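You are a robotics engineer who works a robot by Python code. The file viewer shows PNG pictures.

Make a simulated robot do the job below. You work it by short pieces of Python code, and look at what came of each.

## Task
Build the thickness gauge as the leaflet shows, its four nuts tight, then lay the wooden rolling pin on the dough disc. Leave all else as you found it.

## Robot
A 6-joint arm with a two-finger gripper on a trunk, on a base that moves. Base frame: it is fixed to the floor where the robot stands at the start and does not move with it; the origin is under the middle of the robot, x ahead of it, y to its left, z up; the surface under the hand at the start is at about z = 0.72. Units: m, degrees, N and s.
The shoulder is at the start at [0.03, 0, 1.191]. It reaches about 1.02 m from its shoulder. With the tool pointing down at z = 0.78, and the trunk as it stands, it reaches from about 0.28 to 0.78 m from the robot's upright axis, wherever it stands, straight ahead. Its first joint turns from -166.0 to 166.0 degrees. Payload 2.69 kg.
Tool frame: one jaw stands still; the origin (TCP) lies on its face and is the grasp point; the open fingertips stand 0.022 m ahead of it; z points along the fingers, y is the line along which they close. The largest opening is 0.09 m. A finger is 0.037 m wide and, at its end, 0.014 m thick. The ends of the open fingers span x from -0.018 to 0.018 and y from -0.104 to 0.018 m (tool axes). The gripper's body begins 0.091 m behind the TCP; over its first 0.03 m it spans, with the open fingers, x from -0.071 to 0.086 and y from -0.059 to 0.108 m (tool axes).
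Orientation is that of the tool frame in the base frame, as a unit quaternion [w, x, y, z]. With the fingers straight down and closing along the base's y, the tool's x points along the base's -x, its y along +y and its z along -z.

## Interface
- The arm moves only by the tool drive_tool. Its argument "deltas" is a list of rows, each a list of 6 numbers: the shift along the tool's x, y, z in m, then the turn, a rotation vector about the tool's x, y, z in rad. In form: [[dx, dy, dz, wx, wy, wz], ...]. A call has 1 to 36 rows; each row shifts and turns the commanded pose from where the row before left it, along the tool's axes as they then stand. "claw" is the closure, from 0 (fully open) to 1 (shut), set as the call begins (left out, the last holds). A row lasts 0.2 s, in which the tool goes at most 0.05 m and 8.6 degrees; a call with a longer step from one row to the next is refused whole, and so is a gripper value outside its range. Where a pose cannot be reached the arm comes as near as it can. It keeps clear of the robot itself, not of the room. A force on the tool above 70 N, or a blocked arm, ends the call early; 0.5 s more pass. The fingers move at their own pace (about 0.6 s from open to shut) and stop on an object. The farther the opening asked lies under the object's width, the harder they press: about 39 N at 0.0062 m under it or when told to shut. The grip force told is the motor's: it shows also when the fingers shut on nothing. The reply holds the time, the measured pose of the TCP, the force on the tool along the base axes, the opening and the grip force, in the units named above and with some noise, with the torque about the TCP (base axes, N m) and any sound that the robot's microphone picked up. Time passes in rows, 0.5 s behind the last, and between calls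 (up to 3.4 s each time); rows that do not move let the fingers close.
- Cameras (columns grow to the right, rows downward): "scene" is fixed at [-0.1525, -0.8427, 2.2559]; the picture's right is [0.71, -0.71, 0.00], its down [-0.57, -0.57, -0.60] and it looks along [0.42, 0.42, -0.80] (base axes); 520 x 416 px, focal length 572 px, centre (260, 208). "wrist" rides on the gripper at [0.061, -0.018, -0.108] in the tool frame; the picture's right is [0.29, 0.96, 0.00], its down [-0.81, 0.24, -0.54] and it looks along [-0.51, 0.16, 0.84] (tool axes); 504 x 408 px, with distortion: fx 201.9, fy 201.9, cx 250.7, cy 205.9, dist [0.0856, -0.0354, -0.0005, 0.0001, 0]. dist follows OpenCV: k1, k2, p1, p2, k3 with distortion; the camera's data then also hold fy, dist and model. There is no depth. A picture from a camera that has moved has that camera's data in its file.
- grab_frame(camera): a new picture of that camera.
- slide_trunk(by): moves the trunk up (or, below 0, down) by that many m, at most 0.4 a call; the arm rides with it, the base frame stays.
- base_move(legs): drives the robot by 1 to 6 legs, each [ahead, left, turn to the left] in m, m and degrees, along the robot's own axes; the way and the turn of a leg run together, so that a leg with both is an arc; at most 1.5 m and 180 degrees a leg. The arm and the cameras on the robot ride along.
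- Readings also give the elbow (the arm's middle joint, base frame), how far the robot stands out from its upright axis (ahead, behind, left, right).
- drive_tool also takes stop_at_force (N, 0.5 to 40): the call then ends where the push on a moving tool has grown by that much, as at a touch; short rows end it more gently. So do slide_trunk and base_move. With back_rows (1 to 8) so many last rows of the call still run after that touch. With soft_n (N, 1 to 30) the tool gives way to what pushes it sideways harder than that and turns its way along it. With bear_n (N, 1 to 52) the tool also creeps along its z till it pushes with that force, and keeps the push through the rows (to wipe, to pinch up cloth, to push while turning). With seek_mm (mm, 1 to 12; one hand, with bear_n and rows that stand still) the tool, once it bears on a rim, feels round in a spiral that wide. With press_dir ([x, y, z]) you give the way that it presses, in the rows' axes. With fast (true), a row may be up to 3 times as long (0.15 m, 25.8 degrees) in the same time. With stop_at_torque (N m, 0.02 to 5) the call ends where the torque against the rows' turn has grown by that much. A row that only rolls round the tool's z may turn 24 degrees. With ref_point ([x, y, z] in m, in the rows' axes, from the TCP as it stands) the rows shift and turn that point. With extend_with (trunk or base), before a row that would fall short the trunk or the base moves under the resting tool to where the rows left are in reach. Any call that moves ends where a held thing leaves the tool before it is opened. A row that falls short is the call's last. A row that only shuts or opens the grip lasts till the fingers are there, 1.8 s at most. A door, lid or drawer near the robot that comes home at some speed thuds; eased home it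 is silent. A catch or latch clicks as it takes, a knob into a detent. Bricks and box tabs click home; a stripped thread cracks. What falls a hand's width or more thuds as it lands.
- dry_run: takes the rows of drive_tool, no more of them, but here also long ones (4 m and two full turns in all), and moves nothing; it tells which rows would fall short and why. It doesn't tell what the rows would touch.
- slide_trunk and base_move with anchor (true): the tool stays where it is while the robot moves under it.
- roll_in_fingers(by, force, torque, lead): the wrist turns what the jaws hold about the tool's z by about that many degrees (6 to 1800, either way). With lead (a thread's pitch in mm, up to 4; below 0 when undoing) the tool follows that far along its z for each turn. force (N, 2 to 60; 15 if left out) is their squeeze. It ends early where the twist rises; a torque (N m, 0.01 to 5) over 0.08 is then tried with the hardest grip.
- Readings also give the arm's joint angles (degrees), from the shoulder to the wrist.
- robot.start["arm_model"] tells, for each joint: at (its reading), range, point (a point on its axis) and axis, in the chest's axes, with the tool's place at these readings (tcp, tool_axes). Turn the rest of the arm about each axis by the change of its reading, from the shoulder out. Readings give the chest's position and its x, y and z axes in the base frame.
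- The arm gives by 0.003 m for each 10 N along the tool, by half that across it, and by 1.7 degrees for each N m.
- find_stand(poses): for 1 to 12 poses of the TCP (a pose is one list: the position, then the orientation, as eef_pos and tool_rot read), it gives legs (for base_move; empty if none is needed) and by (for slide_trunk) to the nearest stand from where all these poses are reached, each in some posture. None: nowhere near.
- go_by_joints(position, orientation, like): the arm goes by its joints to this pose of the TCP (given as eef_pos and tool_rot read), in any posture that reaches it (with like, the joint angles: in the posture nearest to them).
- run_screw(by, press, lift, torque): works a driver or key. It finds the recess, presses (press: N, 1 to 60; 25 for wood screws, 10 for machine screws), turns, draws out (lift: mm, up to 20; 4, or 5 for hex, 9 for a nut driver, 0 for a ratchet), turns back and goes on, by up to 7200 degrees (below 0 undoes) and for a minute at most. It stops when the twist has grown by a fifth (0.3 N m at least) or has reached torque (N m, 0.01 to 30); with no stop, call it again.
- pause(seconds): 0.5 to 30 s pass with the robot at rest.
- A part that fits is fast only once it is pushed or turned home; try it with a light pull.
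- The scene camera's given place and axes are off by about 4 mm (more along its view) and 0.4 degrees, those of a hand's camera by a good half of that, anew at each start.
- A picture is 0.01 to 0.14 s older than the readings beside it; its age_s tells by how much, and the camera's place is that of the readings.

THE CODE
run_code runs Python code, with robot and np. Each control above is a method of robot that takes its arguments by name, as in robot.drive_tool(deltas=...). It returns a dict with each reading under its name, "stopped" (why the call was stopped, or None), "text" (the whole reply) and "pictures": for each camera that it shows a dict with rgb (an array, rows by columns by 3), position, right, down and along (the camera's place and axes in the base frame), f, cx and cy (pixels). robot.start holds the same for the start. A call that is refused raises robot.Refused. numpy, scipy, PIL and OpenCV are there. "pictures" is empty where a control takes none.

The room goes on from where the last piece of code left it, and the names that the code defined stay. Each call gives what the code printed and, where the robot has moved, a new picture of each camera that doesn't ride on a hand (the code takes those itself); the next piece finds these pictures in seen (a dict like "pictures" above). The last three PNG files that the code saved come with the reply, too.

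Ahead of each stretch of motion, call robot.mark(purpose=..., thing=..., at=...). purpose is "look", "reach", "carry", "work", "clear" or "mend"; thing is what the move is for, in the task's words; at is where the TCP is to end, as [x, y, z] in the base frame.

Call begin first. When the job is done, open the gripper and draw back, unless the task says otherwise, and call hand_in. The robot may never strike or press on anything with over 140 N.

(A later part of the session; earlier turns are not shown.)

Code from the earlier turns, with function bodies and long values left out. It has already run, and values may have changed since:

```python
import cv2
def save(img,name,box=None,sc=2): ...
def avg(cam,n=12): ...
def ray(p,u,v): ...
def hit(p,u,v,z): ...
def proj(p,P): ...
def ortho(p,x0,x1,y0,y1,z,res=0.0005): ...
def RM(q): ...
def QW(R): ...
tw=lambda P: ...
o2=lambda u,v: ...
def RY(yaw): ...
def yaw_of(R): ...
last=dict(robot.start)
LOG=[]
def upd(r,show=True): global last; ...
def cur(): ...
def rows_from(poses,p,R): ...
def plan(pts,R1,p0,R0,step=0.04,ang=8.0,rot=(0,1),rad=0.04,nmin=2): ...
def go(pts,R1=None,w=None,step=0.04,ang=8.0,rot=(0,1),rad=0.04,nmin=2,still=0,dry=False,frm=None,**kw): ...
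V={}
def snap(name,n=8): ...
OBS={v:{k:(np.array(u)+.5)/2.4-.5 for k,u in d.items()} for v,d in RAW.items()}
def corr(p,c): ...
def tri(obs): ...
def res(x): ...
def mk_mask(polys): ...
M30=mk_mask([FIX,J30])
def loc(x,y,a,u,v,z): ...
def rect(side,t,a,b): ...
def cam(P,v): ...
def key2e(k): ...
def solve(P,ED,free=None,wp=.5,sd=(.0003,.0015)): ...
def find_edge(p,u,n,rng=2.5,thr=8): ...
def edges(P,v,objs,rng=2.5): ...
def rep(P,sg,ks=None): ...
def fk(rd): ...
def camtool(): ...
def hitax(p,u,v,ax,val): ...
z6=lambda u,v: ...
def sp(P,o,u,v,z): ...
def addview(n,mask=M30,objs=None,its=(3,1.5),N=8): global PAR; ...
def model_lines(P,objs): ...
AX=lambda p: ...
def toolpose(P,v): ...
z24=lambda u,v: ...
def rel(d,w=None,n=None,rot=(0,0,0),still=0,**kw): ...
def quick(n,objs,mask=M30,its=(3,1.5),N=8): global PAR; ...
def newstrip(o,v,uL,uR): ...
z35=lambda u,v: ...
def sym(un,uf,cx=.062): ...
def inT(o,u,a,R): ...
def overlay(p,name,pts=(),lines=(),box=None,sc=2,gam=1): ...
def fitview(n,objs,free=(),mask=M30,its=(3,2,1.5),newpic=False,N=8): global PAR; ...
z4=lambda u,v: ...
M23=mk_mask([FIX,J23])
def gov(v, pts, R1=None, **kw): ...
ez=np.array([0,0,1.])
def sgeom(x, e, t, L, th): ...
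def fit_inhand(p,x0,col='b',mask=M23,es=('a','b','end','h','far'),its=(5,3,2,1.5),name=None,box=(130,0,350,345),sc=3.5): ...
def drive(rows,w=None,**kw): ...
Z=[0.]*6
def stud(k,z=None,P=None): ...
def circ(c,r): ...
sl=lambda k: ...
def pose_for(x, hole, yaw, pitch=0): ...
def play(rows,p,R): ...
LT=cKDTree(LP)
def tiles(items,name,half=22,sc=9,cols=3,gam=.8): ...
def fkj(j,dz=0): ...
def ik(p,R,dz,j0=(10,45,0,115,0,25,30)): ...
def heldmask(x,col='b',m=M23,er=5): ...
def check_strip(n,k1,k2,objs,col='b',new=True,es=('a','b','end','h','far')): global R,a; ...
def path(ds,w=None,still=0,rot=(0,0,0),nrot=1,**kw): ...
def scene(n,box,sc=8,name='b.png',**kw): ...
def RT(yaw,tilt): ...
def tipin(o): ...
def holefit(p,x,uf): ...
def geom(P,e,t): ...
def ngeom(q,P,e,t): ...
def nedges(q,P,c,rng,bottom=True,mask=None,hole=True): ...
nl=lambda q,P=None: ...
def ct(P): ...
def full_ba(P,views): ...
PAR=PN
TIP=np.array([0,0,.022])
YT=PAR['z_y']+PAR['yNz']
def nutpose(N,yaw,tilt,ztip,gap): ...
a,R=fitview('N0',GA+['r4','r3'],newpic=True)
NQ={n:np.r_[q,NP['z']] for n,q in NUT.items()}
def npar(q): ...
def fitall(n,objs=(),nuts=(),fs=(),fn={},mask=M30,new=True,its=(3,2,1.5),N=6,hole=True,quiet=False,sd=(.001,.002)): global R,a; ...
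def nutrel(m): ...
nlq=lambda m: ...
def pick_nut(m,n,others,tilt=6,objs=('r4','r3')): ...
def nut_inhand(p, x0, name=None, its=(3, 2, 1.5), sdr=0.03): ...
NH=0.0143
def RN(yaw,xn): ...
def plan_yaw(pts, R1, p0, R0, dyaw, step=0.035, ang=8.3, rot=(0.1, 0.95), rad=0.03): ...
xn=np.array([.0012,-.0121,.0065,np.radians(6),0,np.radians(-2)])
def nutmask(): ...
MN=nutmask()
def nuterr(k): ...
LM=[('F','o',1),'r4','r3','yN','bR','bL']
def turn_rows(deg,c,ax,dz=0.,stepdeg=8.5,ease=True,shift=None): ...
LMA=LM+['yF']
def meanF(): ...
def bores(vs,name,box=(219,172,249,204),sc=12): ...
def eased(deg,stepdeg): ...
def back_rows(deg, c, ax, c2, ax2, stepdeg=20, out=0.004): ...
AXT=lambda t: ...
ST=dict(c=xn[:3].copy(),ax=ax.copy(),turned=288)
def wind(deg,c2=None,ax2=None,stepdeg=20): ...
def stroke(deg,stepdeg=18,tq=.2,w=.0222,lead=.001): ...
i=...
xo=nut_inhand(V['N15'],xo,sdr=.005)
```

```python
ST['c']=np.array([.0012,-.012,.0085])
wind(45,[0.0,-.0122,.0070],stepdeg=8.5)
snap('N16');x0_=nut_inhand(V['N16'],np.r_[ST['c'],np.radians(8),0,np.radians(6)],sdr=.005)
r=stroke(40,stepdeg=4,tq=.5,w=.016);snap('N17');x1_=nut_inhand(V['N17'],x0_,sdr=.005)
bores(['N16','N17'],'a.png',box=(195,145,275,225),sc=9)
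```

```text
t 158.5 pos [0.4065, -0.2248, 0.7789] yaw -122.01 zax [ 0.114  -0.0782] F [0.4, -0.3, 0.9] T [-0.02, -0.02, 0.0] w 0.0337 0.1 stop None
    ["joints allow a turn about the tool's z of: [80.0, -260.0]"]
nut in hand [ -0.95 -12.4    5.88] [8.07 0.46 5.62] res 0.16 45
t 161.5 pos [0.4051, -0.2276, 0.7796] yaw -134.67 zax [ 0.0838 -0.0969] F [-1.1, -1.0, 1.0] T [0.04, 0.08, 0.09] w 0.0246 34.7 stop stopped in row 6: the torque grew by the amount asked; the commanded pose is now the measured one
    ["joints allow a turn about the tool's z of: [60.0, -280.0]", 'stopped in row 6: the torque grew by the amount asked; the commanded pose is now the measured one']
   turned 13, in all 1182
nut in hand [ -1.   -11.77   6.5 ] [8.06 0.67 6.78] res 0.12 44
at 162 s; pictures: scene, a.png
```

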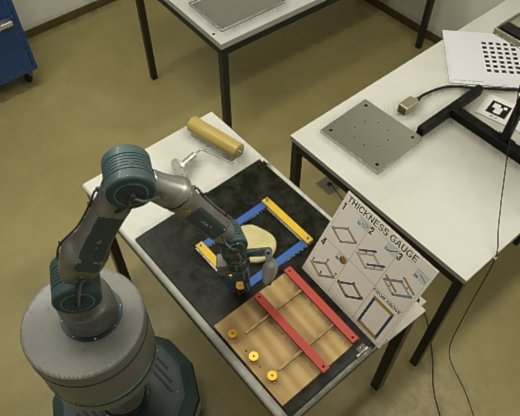

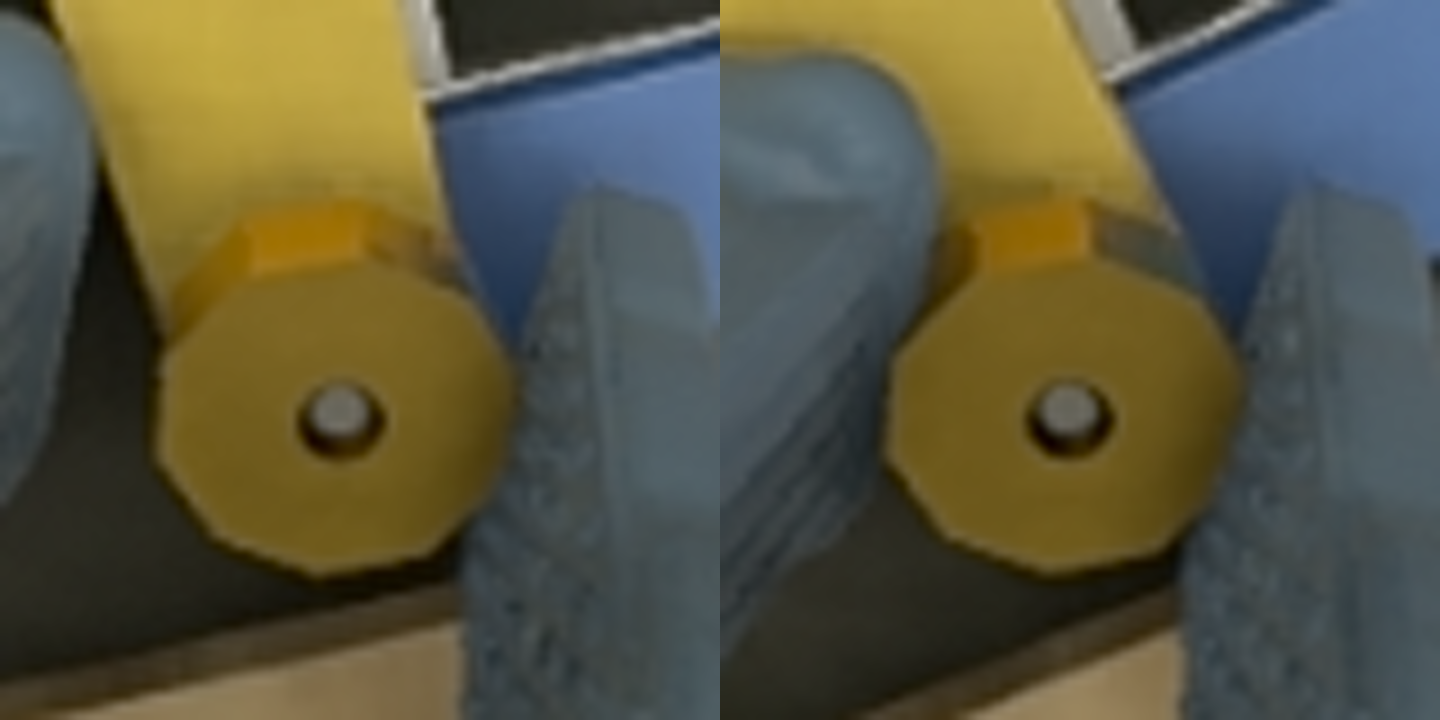

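```python
def to_nut(m,yaw,prev,thing,via=()):
    p0,R0_=cur();out=RY(yaw_of(R0_))[:,1]*.0035;q=NQ[m]
    gp,gR=nutpose([q[0],q[1],q[3]],yaw,6,q[3]+.008,.003)
    dy=(yaw-yaw_of(R0_)+90)%360-90 if yaw_of(R0_)<yaw else yaw-yaw_of(R0_)
    rows=[Z]+rows_from([(p0+out+.002*ez,R0_)],p0,R0_)
    rows2=plan_yaw([p0+out+.042*ez,*via,gp+[0,0,.02],gp],gR,p0+out+.002*ez,R0_,dy,step=.04,rot=(.12,.92),rad=.025)
    dr=robot.dry_run(deltas=rows+rows2)['text'];print(len(rows2),dr);assert'every row'in dr
    robot.mark(purpose='reach',thing=thing,at=[float(gp[0]),float(gp[1]),0.768])
    drive(rows+rows2+[Z,Z],w=.034)
to_nut('n2',-76.6,'first nut','second nut')
fitall('O0',['r4','r3'],['n2','n3','n4']);t,an=nutrel('n2')
overlay(cam(PAR,'O0'),'b.png',lines=model_lines(PAR,['r4','r3'])+nlq('n2'),sc=2.4,gam=.7)
tiles([('O0',stud('NR',.76),[])],'a.png',half=30,sc=14,cols=1)
```

```text
11 every row is in reach
t 164.8 pos [0.291, -0.3062, 0.7895] yaw -76.76 zax [0.1084 0.0211] F [1.4, 0.3, 0.7] T [0.01, 0.01, 0.03] w 0.0343 0.0 stop None
    ['mean force: [0.44, 0.23, 0.01]', "joints allow a turn about the tool's z of: [160.0, -180.0]"]
O0 401 res 0.20 tool [ 0.2911 -0.3071  0.7892] yaw -76.74 [0.1084 0.0224] minus reading [ 0.1 -0.9 -0.3]
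n2 top in tool (mm) [  0.01 -15.82  27.87] gap 2.93 flat off 0.2 top z 0.7598 tip z 0.7674
at 165 s; pictures: scene, b.png, a.png
```

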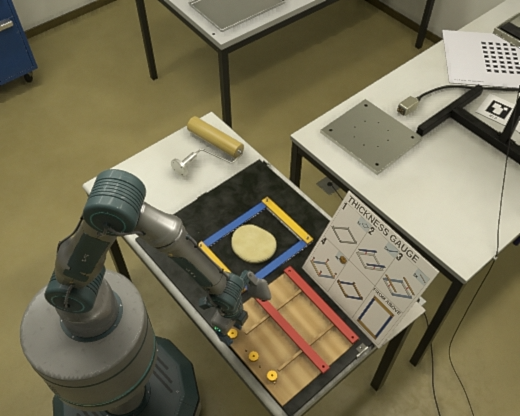

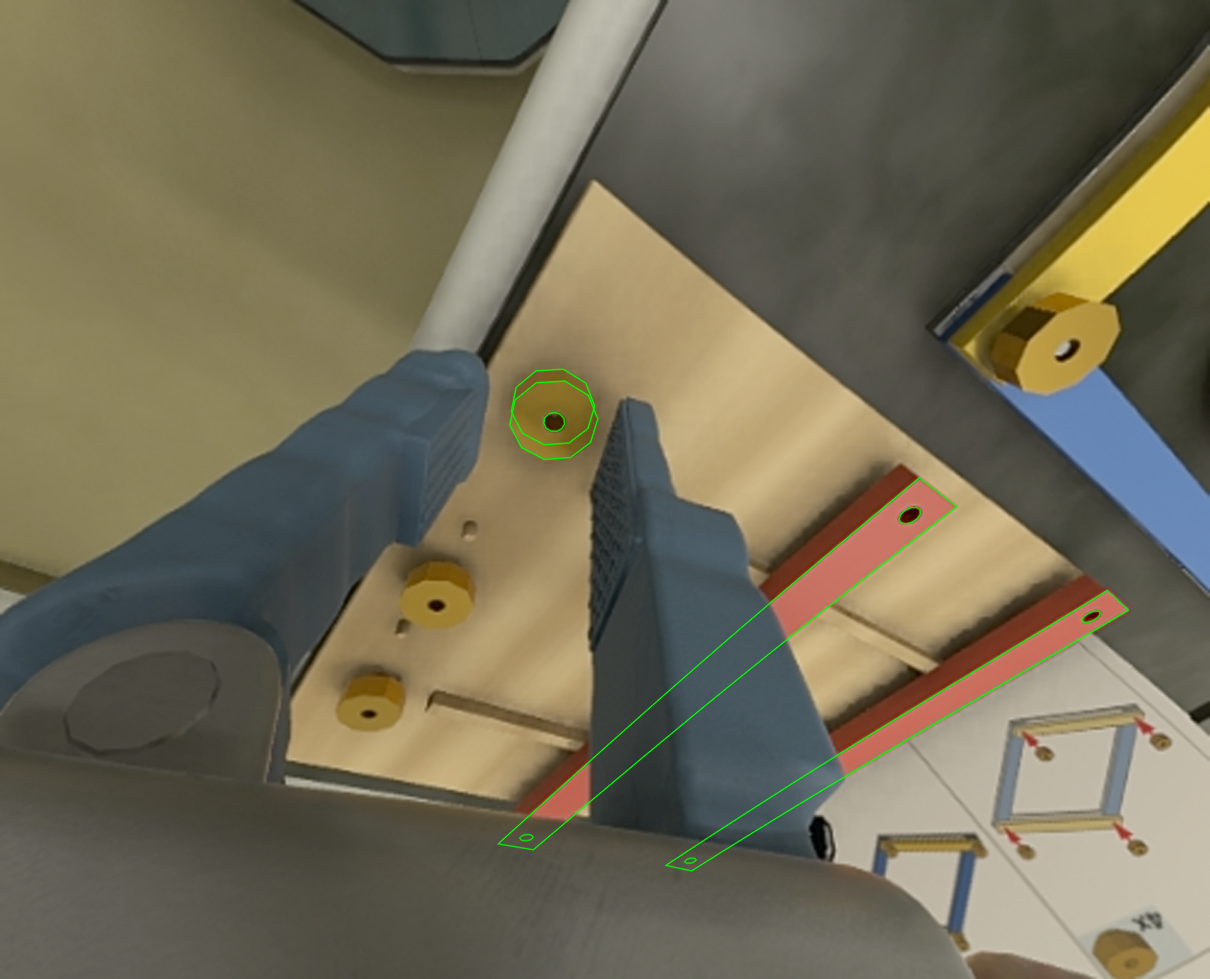

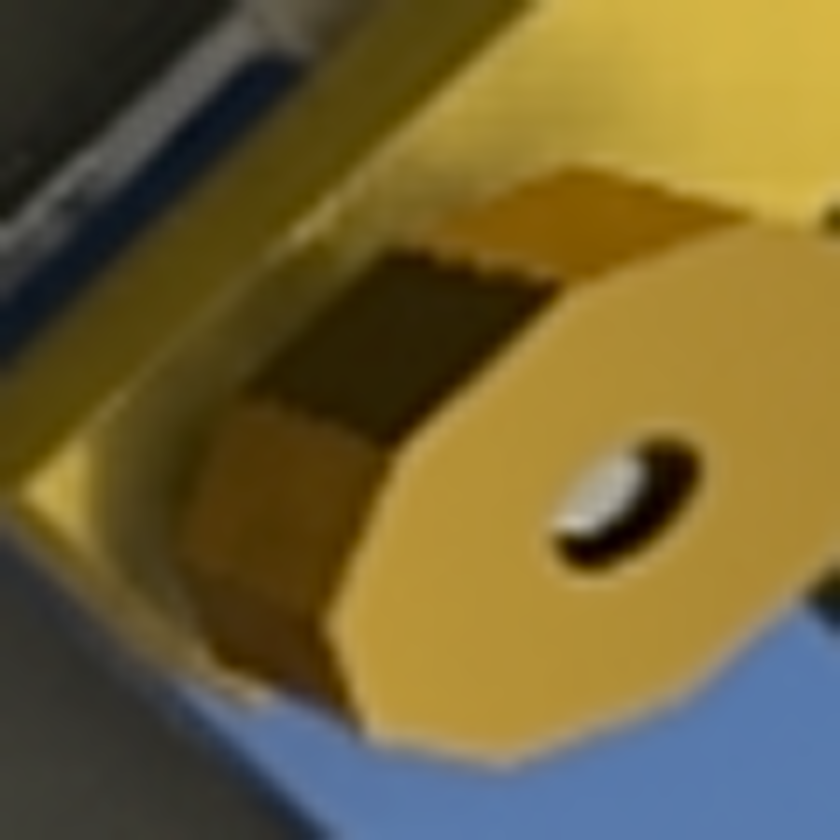

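```python
def seat_fit(v,k,objs,nuts,z0=.7705,mask=M30):
    best=None
    for an in np.radians(np.arange(0,36,6)):
        q=np.r_[stud(k)[:2],an,z0];c=cam(PAR,v);es=nedges(q,npar(q),c,2.5,mask=mask)
        r=np.concatenate([((proj(c,ngeom(q,npar(q),e,t))-U)*nn).sum(1) for e,t,U,nn in es]);sc=np.exp(-r*r).sum()
        if best is None or sc>best[0]:best=(sc,q)
    NQ[k]=best[1];fitall(v,objs,list(nuts)+[k],fn={k:(2,3)},new=False,mask=mask);print(k,'top z',NQ[k][3],'above yellow',NQ[k][3]-YT)
seat_fit('O0','NR',['r4','r3','yN',('F','o',1)],['n2','n3','n4'])
tiles([('O0',stud('NR',.765),nlq('NR')+[circ(stud('NR'),.002),circ(stud('NR',YT),.009)]+model_lines(PAR,['yN']))],'b.png',half=36,sc=12,cols=1)
fitall('O0',['r4','r3'],['n2','n3','n4'],new=False)
if pick_nut('n2','O1',['n3','n4']):
    fitall('O2',('r4','r3'),['n2','n3','n4'],fn={'n2':(0,1,2)},mask=M23);t,an=nutrel('n2')
    y=nut_inhand(V['O2'],np.r_[t,np.radians(6),0,np.radians(an)],'a.png')
```

```text
O0 570 res 0.26 tool [ 0.291  -0.307   0.7895] yaw -76.67 [0.1077 0.0234] minus reading [-0.  -0.8 -0. ]
NR top z 0.7716652656012721 above yellow 0.01701240316939001
O0 401 res 0.20 tool [ 0.2911 -0.3071  0.7892] yaw -76.74 [0.1084 0.0224] minus reading [ 0.1 -0.9 -0.3]
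t 166.2 pos [0.2909, -0.3069, 0.7685] yaw -76.76 zax [0.1084 0.0211] F [0.4, -0.8, -1.0] T [-0.04, 0.0, 0.04] w 0.0343 0.0 stop None
    ["joints allow a turn about the tool's z of: [160.0, -180.0]"]
O1a 414 res 0.15 tool [ 0.2908 -0.3066  0.7682] yaw -76.84 [0.108  0.0215] minus reading [-0.1  0.3 -0.3]
n2 top in tool (mm) [ -0.69 -13.29   7.02] gap 0.39 flat off 0.3 top z 0.7598 tip z 0.7464
t 167.0 pos [0.2909, -0.307, 0.7681] yaw -76.91 zax [0.1038 0.0247] F [-0.9, -0.4, 0.5] T [-0.01, 0.03, 0.03] w 0.0243 14.0 stop None
    ['mean force: [-0.32, 0.1, 0.17]', "joints allow a turn about the tool's z of: [160.0, -180.0]"]
O2 402 res 0.14 tool [ 0.2905 -0.3069  0.7677] yaw -76.77 [0.1055 0.0223] minus reading [-0.4  0.1 -0.4]
n2 top in tool (mm) [ -0.84 -11.98   6.64] gap -0.91 flat off -4.3 top z 0.7598 tip z 0.7458
nut in hand [ -0.63 -11.99   6.16] [ 6.12  0.67 -4.89] res 0.11 41
at 167 s; pictures: scene, b.png, a.png
```

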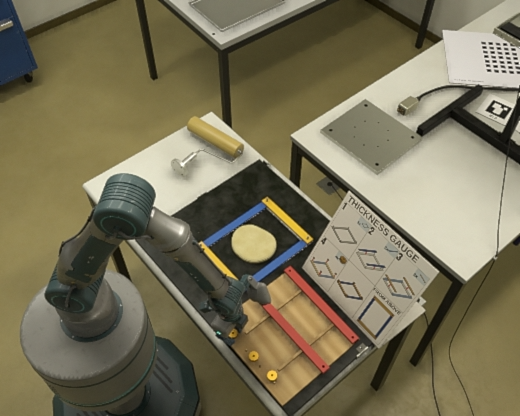

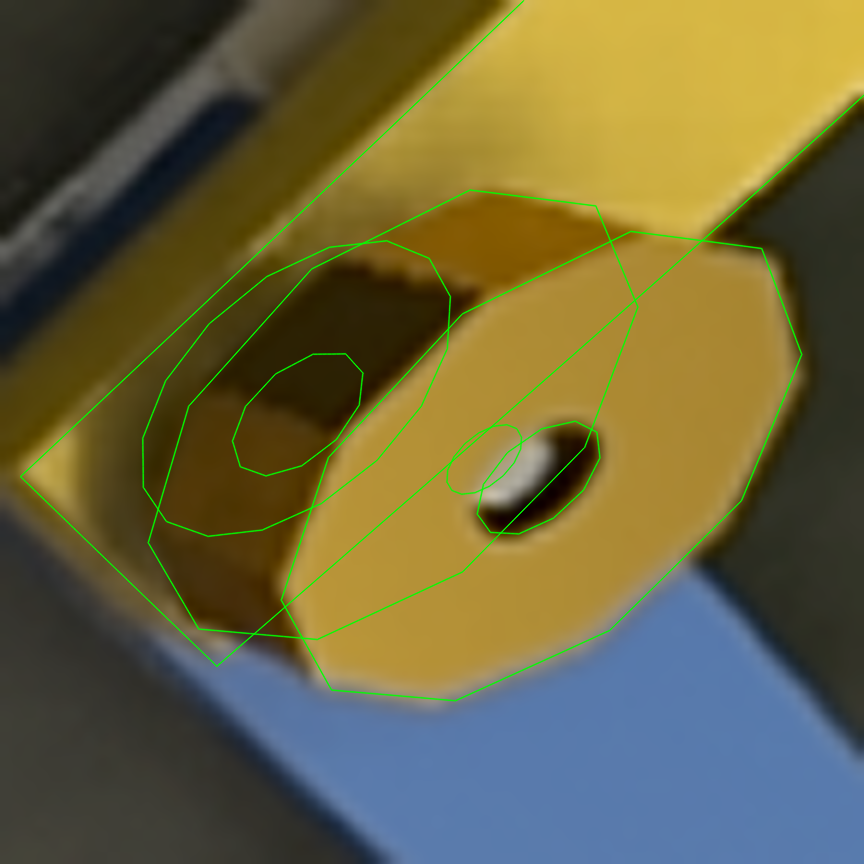

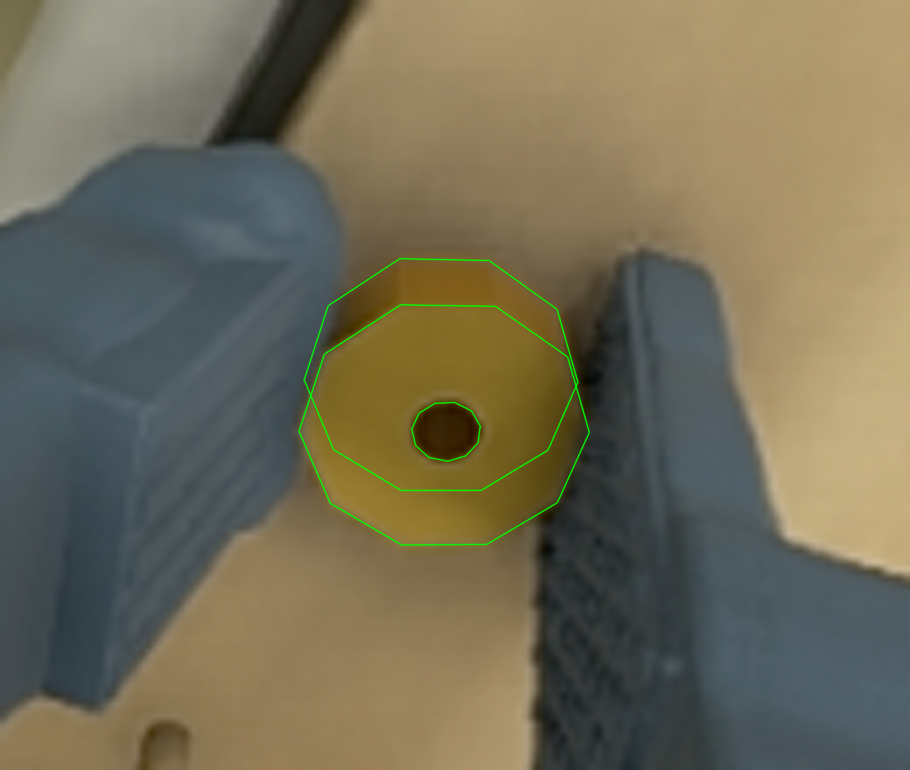

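```python
HAND=np.array([[sx*.03,y_,z_] for sx in(-1,1) for y_ in(.06,.10,.135) for z_ in(-.09,-.13,-.18)]+[[.09,y_,z_] for y_ in(-.04,0.01) for z_ in(-.10,-.14)]+[[sx*.035,-.065,z_] for sx in(-1,1) for z_ in(-.08,-.14)])
def carry_nut(k,yaw,thing,n,via=(),rot=(.08,.97)):
    global xn
    xn=np.r_[(t+y[:3])/2,np.radians(6),0,y[5]]
    tR=RN(yaw,xn);tp=stud(k,PAR['zt']+.005+NH)-tR@xn[:3]
    rows=plan_yaw([a+[0,0,.045],*via,tp+[0,0,.015],tp],tR,a,R,yaw-yaw_of(R),step=.04,ang=8.55,rot=rot,rad=.025)
    cl=min(LT.query(p+HAND@S.T)[0].min() for p,S in play(rows,a,R));dr=robot.dry_run(deltas=rows[:36])['text'];print(len(rows),cl,dr);assert'every row'in dr and len(rows)<=36 and cl>CLMIN
    robot.mark(purpose='carry',thing=thing,at=[float(v) for v in tp-[0,0,.013]])
    drive((rows+[Z,Z])[:36]);print(last['joint angles']);snap(n);nut_inhand(V[n],xn,its=(1.5,1))
CLMIN=.03
carry_nut('FL',153,'second nut','O3')
FOB=[('F','o',0),('F','i',0),'yF','bL','bR','yN']
fitall('O3',FOB,fs=['yF'],mask=MN,new=False);e=nuterr('FL');rep(PAR,{},[o+k for o in('yF','bL') for k in'xya']);print((stud('FL')+stud('FR'))/2,(stud('FL')+stud('NL'))/2)
overlay(cam(PAR,'O3'),'b.png',lines=model_lines(PAR,FOB)+sl('FR')+sl('NL'),sc=2.4,gam=.7)
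```

```text
32 0.10133587909039951 every row is in reach
t 174.3 pos [0.6797, -0.0579, 0.795] yaw 152.81 zax [-0.0438 -0.0962] F [-0.8, -0.3, -0.6] T [0.01, 0.0, 0.01] w 0.0243 14.4 stop None
    ['mean force: [0.08, -0.29, -0.59]', "joints allow a turn about the tool's z of: [320.0, -20.0]"]
[3.0, 47.7, 0.0, 77.2, -6.7, 57.2, -152.1]
nut in hand [ -0.71 -11.98   6.31] [ 6.3   0.85 -4.67] res 0.13 49
O3 307 res 0.33 tool [ 0.6781 -0.0559  0.7942] yaw 152.84 [-0.0395 -0.1006] minus reading [-1.6  2.  -0.8]
nut mouth - stud tip (mm) [-0.39  2.17  4.17] lean [ 0.47 -0.44]
yFx=673.35(0.00) yFy=-146.41(0.00) yFa=85.25(0.00) bLx=547.65(0.00) bLy=-34.39(0.00) bLa=-5.00(0.00)
[ 0.6748 -0.1457  0.7681] [ 0.5475 -0.0364  0.7681]
at 174 s; pictures: scene, b.png
```

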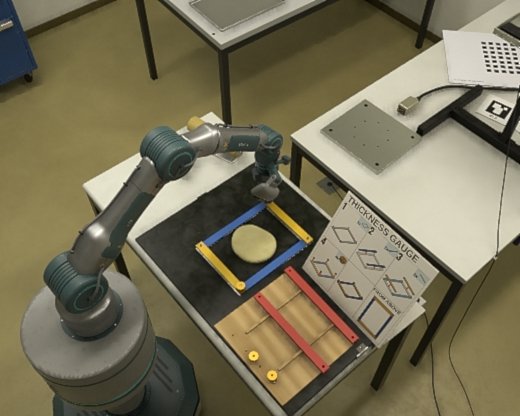

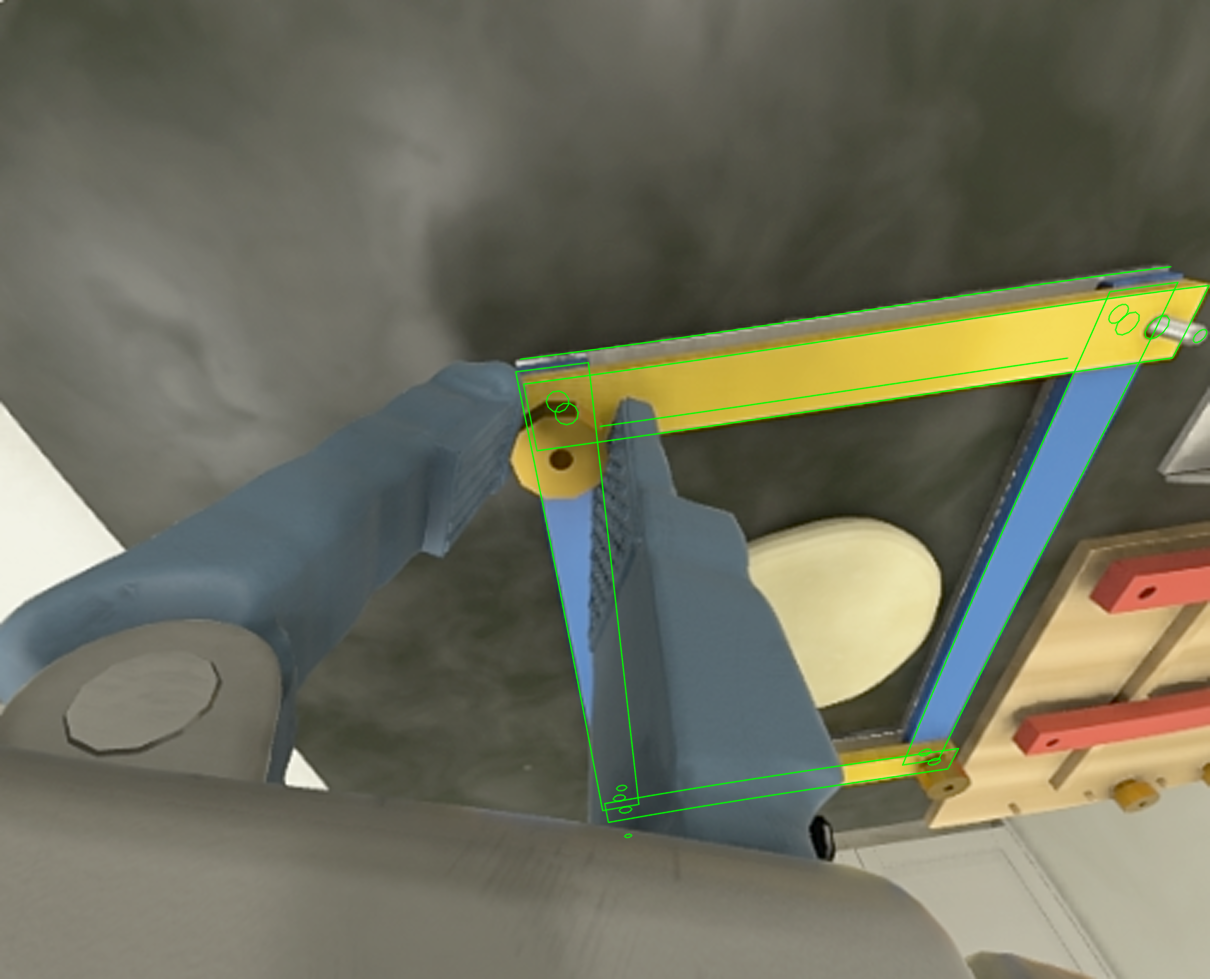

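```python
NOM={}
for o,(k1,k2) in dict(bL=('NL','FL'),bR=('NR','FR'),yN=('NL','NR'),yF=('FL','FR')).items():
    m=(stud(k1)+stud(k2))/2;NOM[o+'x'],NOM[o+'y'],NOM[o+'a']=m[0],m[1],PAR['fa']+(np.pi/2 if o[0]=='y' else 0)
PAR.update({k:v for k,v in NOM.items() if k[:2] in('bL',)})
def vis_filter(P,v,es):
    # drop samples that lie behind a seated strip
    c=cam(P,v);out=[]
    for e,t,U,n in es:
        X=geom(P,e,t);ok=np.ones(len(t),bool)
        for o in('yN','yF','bL','bR'):
            if o==e[0]:continue
            z=P['z_'+o[0]]+P[o+'z'];h=P['sb' if o[0]=='y' else'sa']+P['ex']
            if X[0,2]>z-.001:continue
            for zz in(z,max(X[0,2],P['zb']+P[o+'z'])):
                Y=X+(c['position']-X)*((zz-X[:,2])/(c['position'][2]-X[:,2]))[:,None];d=Y[:,:2]-[P[o+'x'],P[o+'y']];ca,sa=np.cos(P[o+'a']),np.sin(P[o+'a'])
                ok&=~((abs(d@[ca,sa])<h+.001)&(abs(d@[-sa,ca])<P['hw']+.001))
        if e[0] in('yN','yF','bL','bR') and e[1]=='h':continue
        if e[0] in('bL','bR') and e[1]=='b':continue
        if ok.any():out.append((e,t[ok],U[ok],n[ok]))
    return out
edges0=edges
def edges(P,v,objs,rng=2.5):return vis_filter(P,v,edges0(P,v,objs,rng))
ALL=[('F','o',0),('F','i',0),('F','o',1),('F','i',1),'yF','bL','bR','yN','r3','r4']
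V['M7']['mask']=M30
for i in range(6):PAR.setdefault('dM7_%d'%i,0)
VW=['M7','N0','N3','N7','N8','N14','O0','O3']
OBS['O3']={'tFR':np.array(z24(1199,337))};OBS['M7']={'tNL':np.array([522.5/2-.25,197/2-.25]),'tNR':np.array([392/2-.25,640/2-.25]),'tFR':np.array([848/2-.25,685/2-.25])};OBS['N0']={'tNR':np.array(z24(953,445))}
def ba2(P,views):
    ks=['d%s_%d'%(v,i) for v in views for i in range(6)]+list(NOM)+['bLz','yNz'];Q=dict(P)
    def fix(Q):Q['bRz']=Q['bLz'];Q['yFz']=Q['yNz']
    def rv(Q,v):
        c=cam(Q,v);es=E[v];X=np.concatenate([geom(Q,e,t) for e,t,u,n in es]);o=[((proj(c,X)-np.concatenate([a[2] for a in es]))*np.concatenate([a[3] for a in es])).sum(1)/.3]
        return np.concatenate(o+[(proj(c,geom(Q,key2e(k),0))[0]-u)/.3 for k,u in OBS.get(v,{}).items()])
    pr=lambda Q:np.array([Q[k]/(.0008,.0015)[int(k[-1])>2] for k in ks if k[0]=='d']+[(Q[k]-v)/(.002 if k[-1]=='a' else .0003) for k,v in NOM.items()])
    for rng in(3,2,1.5,1.2):
      E={v:edges(Q,v,ALL,rng) for v in views}
      for it in range(3):
        r0={v:rv(Q,v) for v in views};p0_=pr(Q);J=[]
        for k in ks:
            Q2=dict(Q);Q2[k]+=1e-6;fix(Q2);vs=[k[1:].rsplit('_',1)[0]] if k[0]=='d' else views
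            J.append(np.concatenate([(pr(Q2)-p0_)]+[(rv(Q2,v)-r0[v]) if v in vs else 0*r0[v] for v in views])/1e-6)
        J=np.array(J).T;r=np.concatenate([p0_]+list(r0.values()));w=(1+r*r)**-.4;w[:len(p0_)]=1
        dx=-np.linalg.solve((J*w[:,None]).T@(J*w[:,None]),(J*w[:,None]).T@(r*w))
        for k,d in zip(ks,dx):Q[k]+=d
        fix(Q)
    print({v:(len(r0[v]),round(np.median(abs(r0[v]))*.45,2)) for v in views});return Q
PAR=ba2(PAR,VW);print({k:round((PAR[k]-v)*1e3,2) for k,v in NOM.items()});print('blue top',PAR['z_b']+PAR['bLz'],'yellow top',PAR['z_y']+PAR['yNz']);YT=PAR['z_y']+PAR['yNz']
fitall('O3',ALL,['n3'],mask=MN,new=False);e=nuterr('FL')
for u in[(1015,808),(1065,795),(1162,778)]:print(hit(cam(PAR,'O3'),*z24(*u),.748))
overlay(cam(PAR,'O3'),'a.png',box=(360,290,504,360),sc=9,gam=.7)
overlay(cam(PAR,'O3'),'b.png',lines=model_lines(PAR,ALL),box=(190,90,504,360),sc=4,gam=.7)
```

```text
{'M7': (391, np.float64(0.18)), 'N0': (325, np.float64(0.16)), 'N3': (118, np.float64(0.1)), 'N7': (379, np.float64(0.21)), 'N8': (350, np.float64(0.13)), 'N14': (223, np.float64(0.22)), 'O0': (289, np.float64(0.25)), 'O3': (348, np.float64(0.19))}
{'bLx': np.float64(0.02), 'bLy': np.float64(0.22), 'bLa': np.float64(1.6), 'bRx': np.float64(0.02), 'bRy': np.float64(0.19), 'bRa': np.float64(7.52), 'yNx': np.float64(0.12), 'yNy': np.float64(-0.81), 'yNa': np.float64(3.99), 'yFx': np.float64(-0.65), 'yFy': np.float64(0.15), 'yFa': np.float64(0.46)}
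blue top 0.7476853433858324 yellow top 0.7556173472443426
O3 418 res 0.24 tool [ 0.6782 -0.0575  0.7938] yaw 152.74 [-0.0451 -0.0983] minus reading [-1.5  0.4 -1.2]
nut mouth - stud tip (mm) [-0.37  0.65  3.75] lean [ 0.16 -0.31]
[ 0.2795 -0.3101  0.748 ]
[ 0.2851 -0.3465  0.748 ]
[ 0.2766 -0.4256  0.748 ]
at 174 s; pictures: a.png, b.png
```

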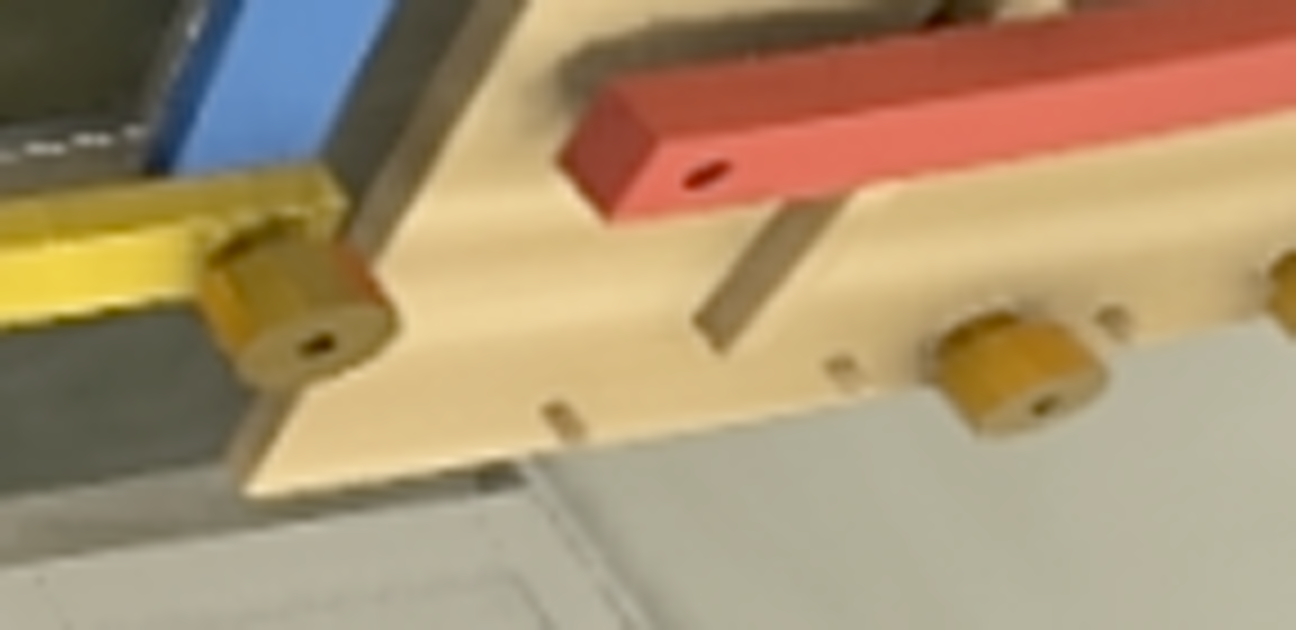

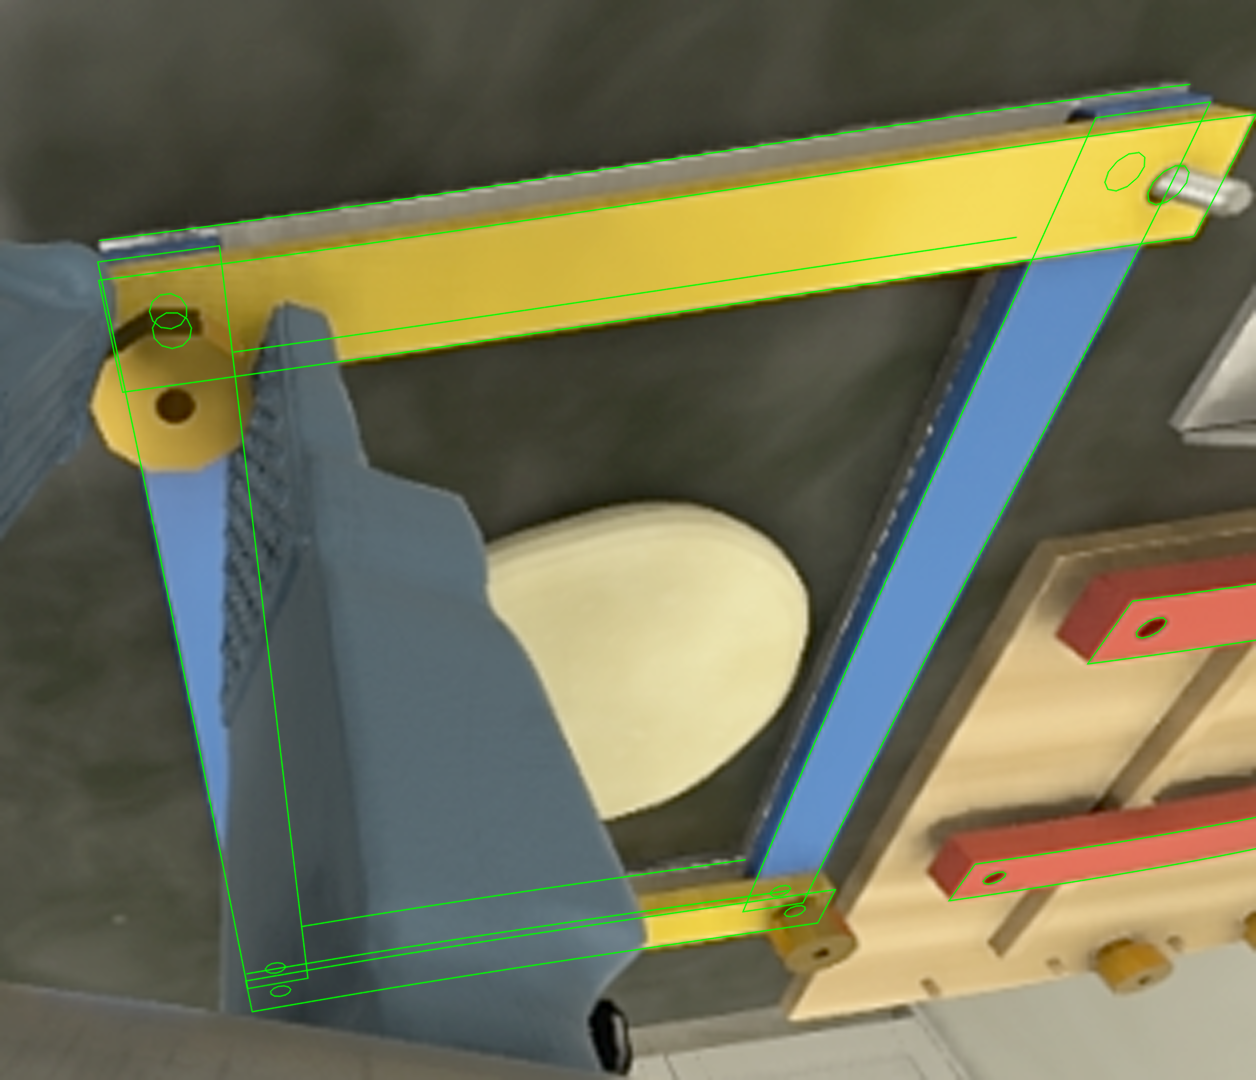

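```python
def lower_nut(k,n,e,nuts=()):
    d=-e*.8;H=e[2]+.0078
    zs=list(np.arange(.0015,H-.001,.0015))+[H-.0004,H+.0004,H+.001]
    path([[d[0],d[1],-z] for z in zs],still=2,stop_at_force=6)
    fitall(n,ALL,nuts,mask=MN);e=nuterr(k);nut_inhand(V[n],xn,'a.png',its=(1.5,1));return e
e=lower_nut('FL','O4',e,['n3'])
```

```text
t 176.9 pos [0.678, -0.0599, 0.7822] yaw 152.81 zax [-0.0438 -0.0962] F [-0.5, 0.9, -0.9] T [0.03, -0.01, -0.01] w 0.0243 13.8 stop None
    ['mean force: [-0.6, 0.22, -1.15]', "joints allow a turn about the tool's z of: [320.0, -20.0]"]
O4 418 res 0.25 tool [ 0.6783 -0.0583  0.7814] yaw 152.68 [-0.0455 -0.0969] minus reading [ 0.3  1.6 -0.8]
nut mouth - stud tip (mm) [-0.32 -0.11 -8.71] lean [ 0.14 -0.23]
nut in hand [ -0.71 -12.01   6.55] [ 6.22 -0.22 -4.24] res 0.08 44
at 177 s; pictures: scene, a.png
```

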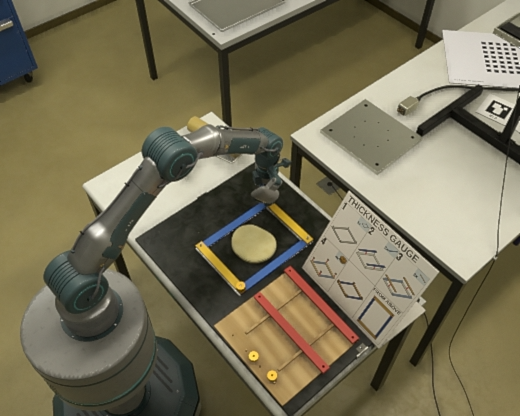

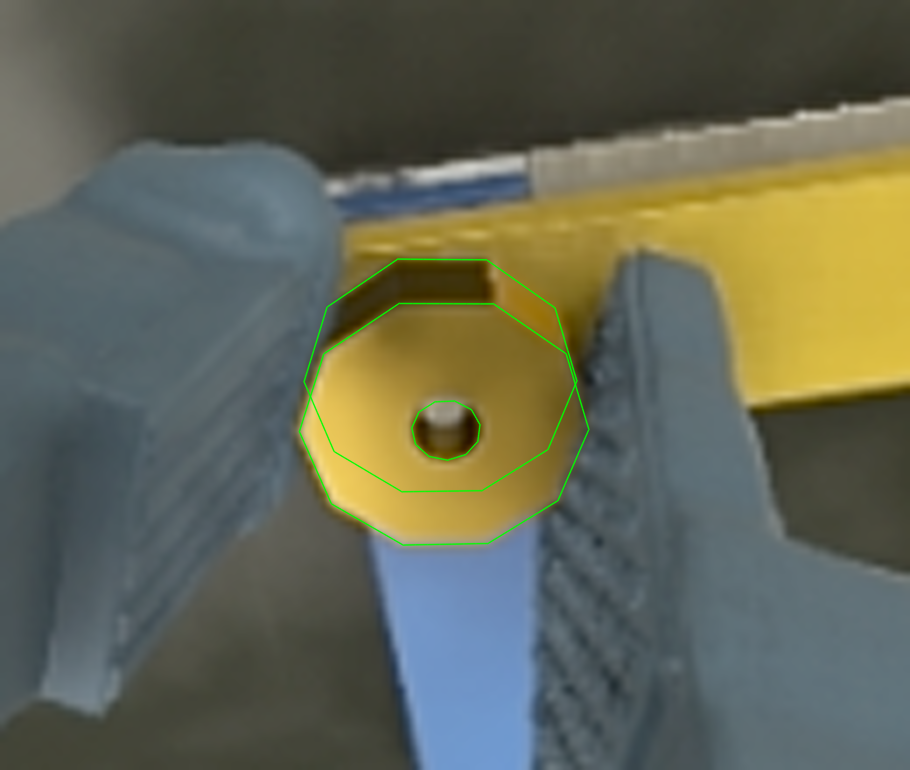

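```python
def stroke(deg,stepdeg=18,tq=.2,w=.0222,lead=.0011,push=0,wait=True,still=2):
    y0=yaw_of(cur()[1]);tr=turn_rows(deg,ST['c'],ST['ax'],lead*deg/360,stepdeg);tr[0][:3]+=ST['ax']*push
    dr=robot.dry_run(deltas=[list(map(float,r)) for r in tr])['text'];assert'every row'in dr,dr
    r=drive([Z]*wait+tr+[Z]*still,w=w if wait else None,stop_at_torque=tq,**({'fast':True} if stepdeg>8.6 else{}));d=(y0-yaw_of(cur()[1])+20)%360-20;ST['turned']+=d;print('   turned %.0f, in all %.0f'%(d,ST['turned']),last['joint angles']);return r
def seen_nut(n,tilt=8):
    snap(n,6);import io,contextlib;best=None
    for an in(0,12,24):
        b=io.StringIO()
        with contextlib.redirect_stdout(b):y=nut_inhand(V[n],np.r_[ST['c'],np.radians(tilt),0,np.radians(an)],sdr=.005)
        s=b.getvalue();sc=float(s.split('res')[1].split()[0])-.004*int(s.split()[-1])
        if best is None or sc<best[0]:best=(sc,y,s)
    print('  ',n,best[2].strip());return best[1]
ST=dict(c=xn[:3].copy(),ax=R.T@[0,0,-1.],turned=0)
robot.mark(purpose='work',thing='second nut',at=[float(v) for v in stud('FL',.778)])
r=stroke(315,14,push=.001,wait=False);y=seen_nut('O5',6);vs=['O4','O5']
for i in range(2):
    if r['stopped'] or last['finger_force']<5:break
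    ST['c']=(ST['c']+y[:3])/2
    wind(315,[0,-.0122,.0070])
    r=stroke(315);vs.append('O%d'%(6+i));y=seen_nut(vs[-1])
bores(vs,'a.png',sc=10)
```

```text
t 182.4 pos [0.6878, -0.0597, 0.7802] yaw -162.37 zax [ 0.0328 -0.094 ] F [-3.5, 0.2, 1.8] T [0.17, 0.06, 0.04] w 0.0243 13.7 stop None
    ['mean force: [-4.72, 1.41, 0.99]', "joints allow a turn about the tool's z of: [10.0, -330.0]"]
   turned 315, in all 315 [3.2, 47.7, 0.0, 79.9, -6.8, 50.3, 163.3]
   O5 nut in hand [ -0.36 -12.02   6.01] [ 5.59  0.02 32.58] res 0.12 51
t 186.6 pos [0.6772, -0.0585, 0.7816] yaw 153.00 zax [-0.0529 -0.0921] F [0.6, -0.4, -0.2] T [0.02, -0.01, 0.0] w 0.0336 0.2 stop None
    ["joints allow a turn about the tool's z of: [320.0, -20.0]"]
t 191.6 pos [0.6867, -0.0594, 0.7802] yaw -162.25 zax [ 0.0351 -0.0956] F [-1.8, -2.0, 0.9] T [0.01, 0.02, 0.02] w 0.0245 14.5 stop None
    ['mean force: [-0.83, -2.53, 0.38]', "joints allow a turn about the tool's z of: [10.0, -330.0]"]
   turned 315, in all 630 [3.2, 47.5, 0.0, 80.4, -7.1, 49.8, 163.3]
   O6 nut in hand [  0.59 -11.94   6.29] [ 7.16 -0.08  5.17] res 0.16 49
t 196.0 pos [0.6791, -0.0596, 0.7812] yaw 153.13 zax [-0.0479 -0.0974] F [-2.7, -0.9, 1.3] T [-0.03, 0.08, -0.03] w 0.0337 0.2 stop None
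    ["joints allow a turn about the tool's z of: [320.0, -20.0]"]
t 200.8 pos [0.6877, -0.0598, 0.7807] yaw -162.16 zax [ 0.0273 -0.0968] F [-1.0, 2.0, 0.9] T [0.1, 0.01, -0.04] w 0.0245 14.4 stop None
    ['mean force: [-0.84, 1.34, 0.59]', "joints allow a turn about the tool's z of: [10.0, -330.0]"]
   turned 315, in all 946 [3.2, 47.8, 0.0, 79.7, -7.1, 50.6, 163.4]
   O7 nut in hand [ -0.06 -11.9    6.78] [ 7.59  0.09 12.4 ] res 0.23 46
at 201 s; pictures: scene, a.png
```

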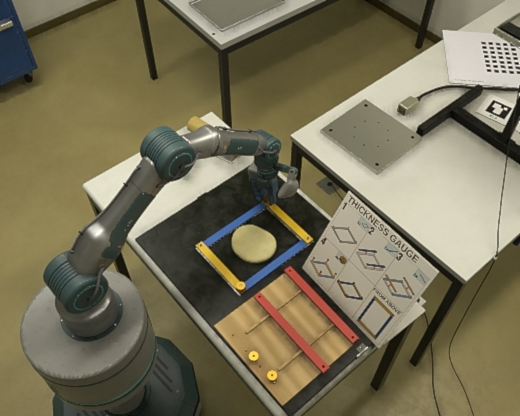

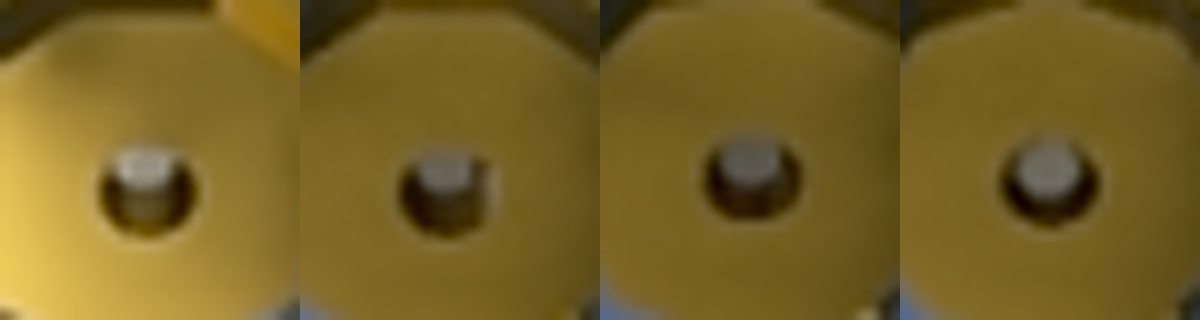

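```python
ST['c']=(ST['c']+y[:3])/2
wind(315,[0,-.0122,.0063])
r=stroke(280,11,tq=.17);y=seen_nut('O8',6)
bores(['O7','O8','N14'],'a.png',sc=10)
```

```text
t 205.3 pos [0.6787, -0.0592, 0.7793] yaw 153.00 zax [-0.0538 -0.0959] F [-3.2, -1.5, 1.6] T [-0.02, 0.02, -0.01] w 0.0334 0.0 stop None
    ["joints allow a turn about the tool's z of: [320.0, -20.0]"]
t 211.9 pos [0.6834, -0.0381, 0.7778] yaw 13.14 zax [-0.0313  0.097 ] F [-0.5, -1.4, 0.1] T [-0.11, 0.05, -0.08] w 0.0244 15.6 stop stopped in row 15: the torque grew by the amount asked; the commanded pose is now the measured one
    ["joints allow a turn about the tool's z of: [190.0, -150.0]", 'stopped in row 15: the torque grew by the amount asked; the commanded pose is now the measured one']
   turned 140, in all 1086 [5.3, 49.4, 0.0, 76.8, 6.5, 56.2, -22.2]
   O8 nut in hand [  0.84 -11.79   9.49] [ 6.01 -0.06 23.06] res 0.19 30
at 212 s; pictures: scene, a.png
```

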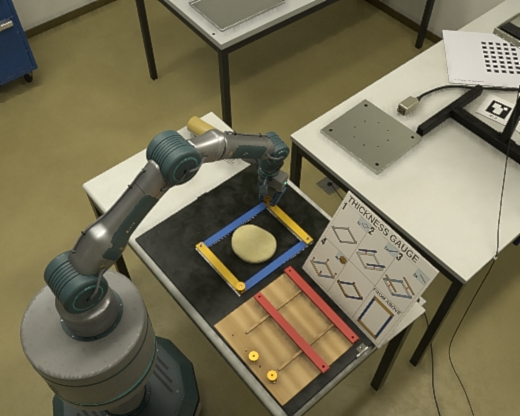

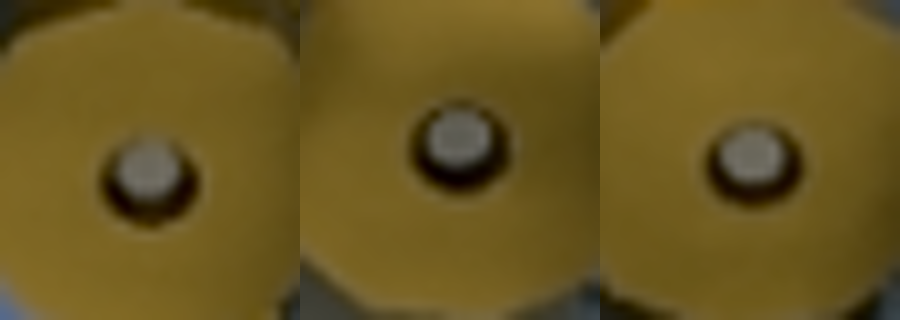

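```python
def nut_by_hole(v,k):
    # where the stud's axis meets the sight line through the bore's centre
    p=V[v];g=p['f32'][165:210,215:255];m=((g[...,0]-g[...,2])<.45*np.median(g[...,0]-g[...,2])).astype(np.uint8)
    n,lab,st,ce=cv2.connectedComponentsWithStats(m);i=1+np.argmin([np.hypot(*(c-[20,22]))+abs(s[4]-65)*.2 for c,s in zip(ce[1:],st[1:])]);u=ce[i]+[215,165]
    C=ct(PAR);o,d=ray(C,*u);s0=R.T@(stud(k)-a);axv=R.T@ez;s=np.linalg.lstsq(np.stack([d,-axv],1),s0-o,rcond=None)[0];N=o+d*s[0]
    print('   nut top in tool',(N*1e3).round(1),'z %.4f'%(a+R@N)[2],'tip over yellow %.1f mm'%(((a+R@TIP)[2]-YT)*1e3));return N
fitall('O8',ALL,mask=MN,new=False);N=nut_by_hole('O8','FL')
overlay(cam(PAR,'O8'),'b.png',lines=model_lines(PAR,ALL),sc=2,gam=.7)
overlay(V['O8'],'a.png',box=(170,130,300,240),sc=7,gam=.7)
```

```text
O8 179 res 0.16 tool [ 0.6827 -0.0391  0.7781] yaw 13.25 [-0.0202  0.0998] minus reading [-0.7 -1.   0.3]
   nut top in tool [  1.  -11.6   9.8] z 0.7672 tip over yellow 0.6 mm
at 212 s; pictures: b.png, a.png
```

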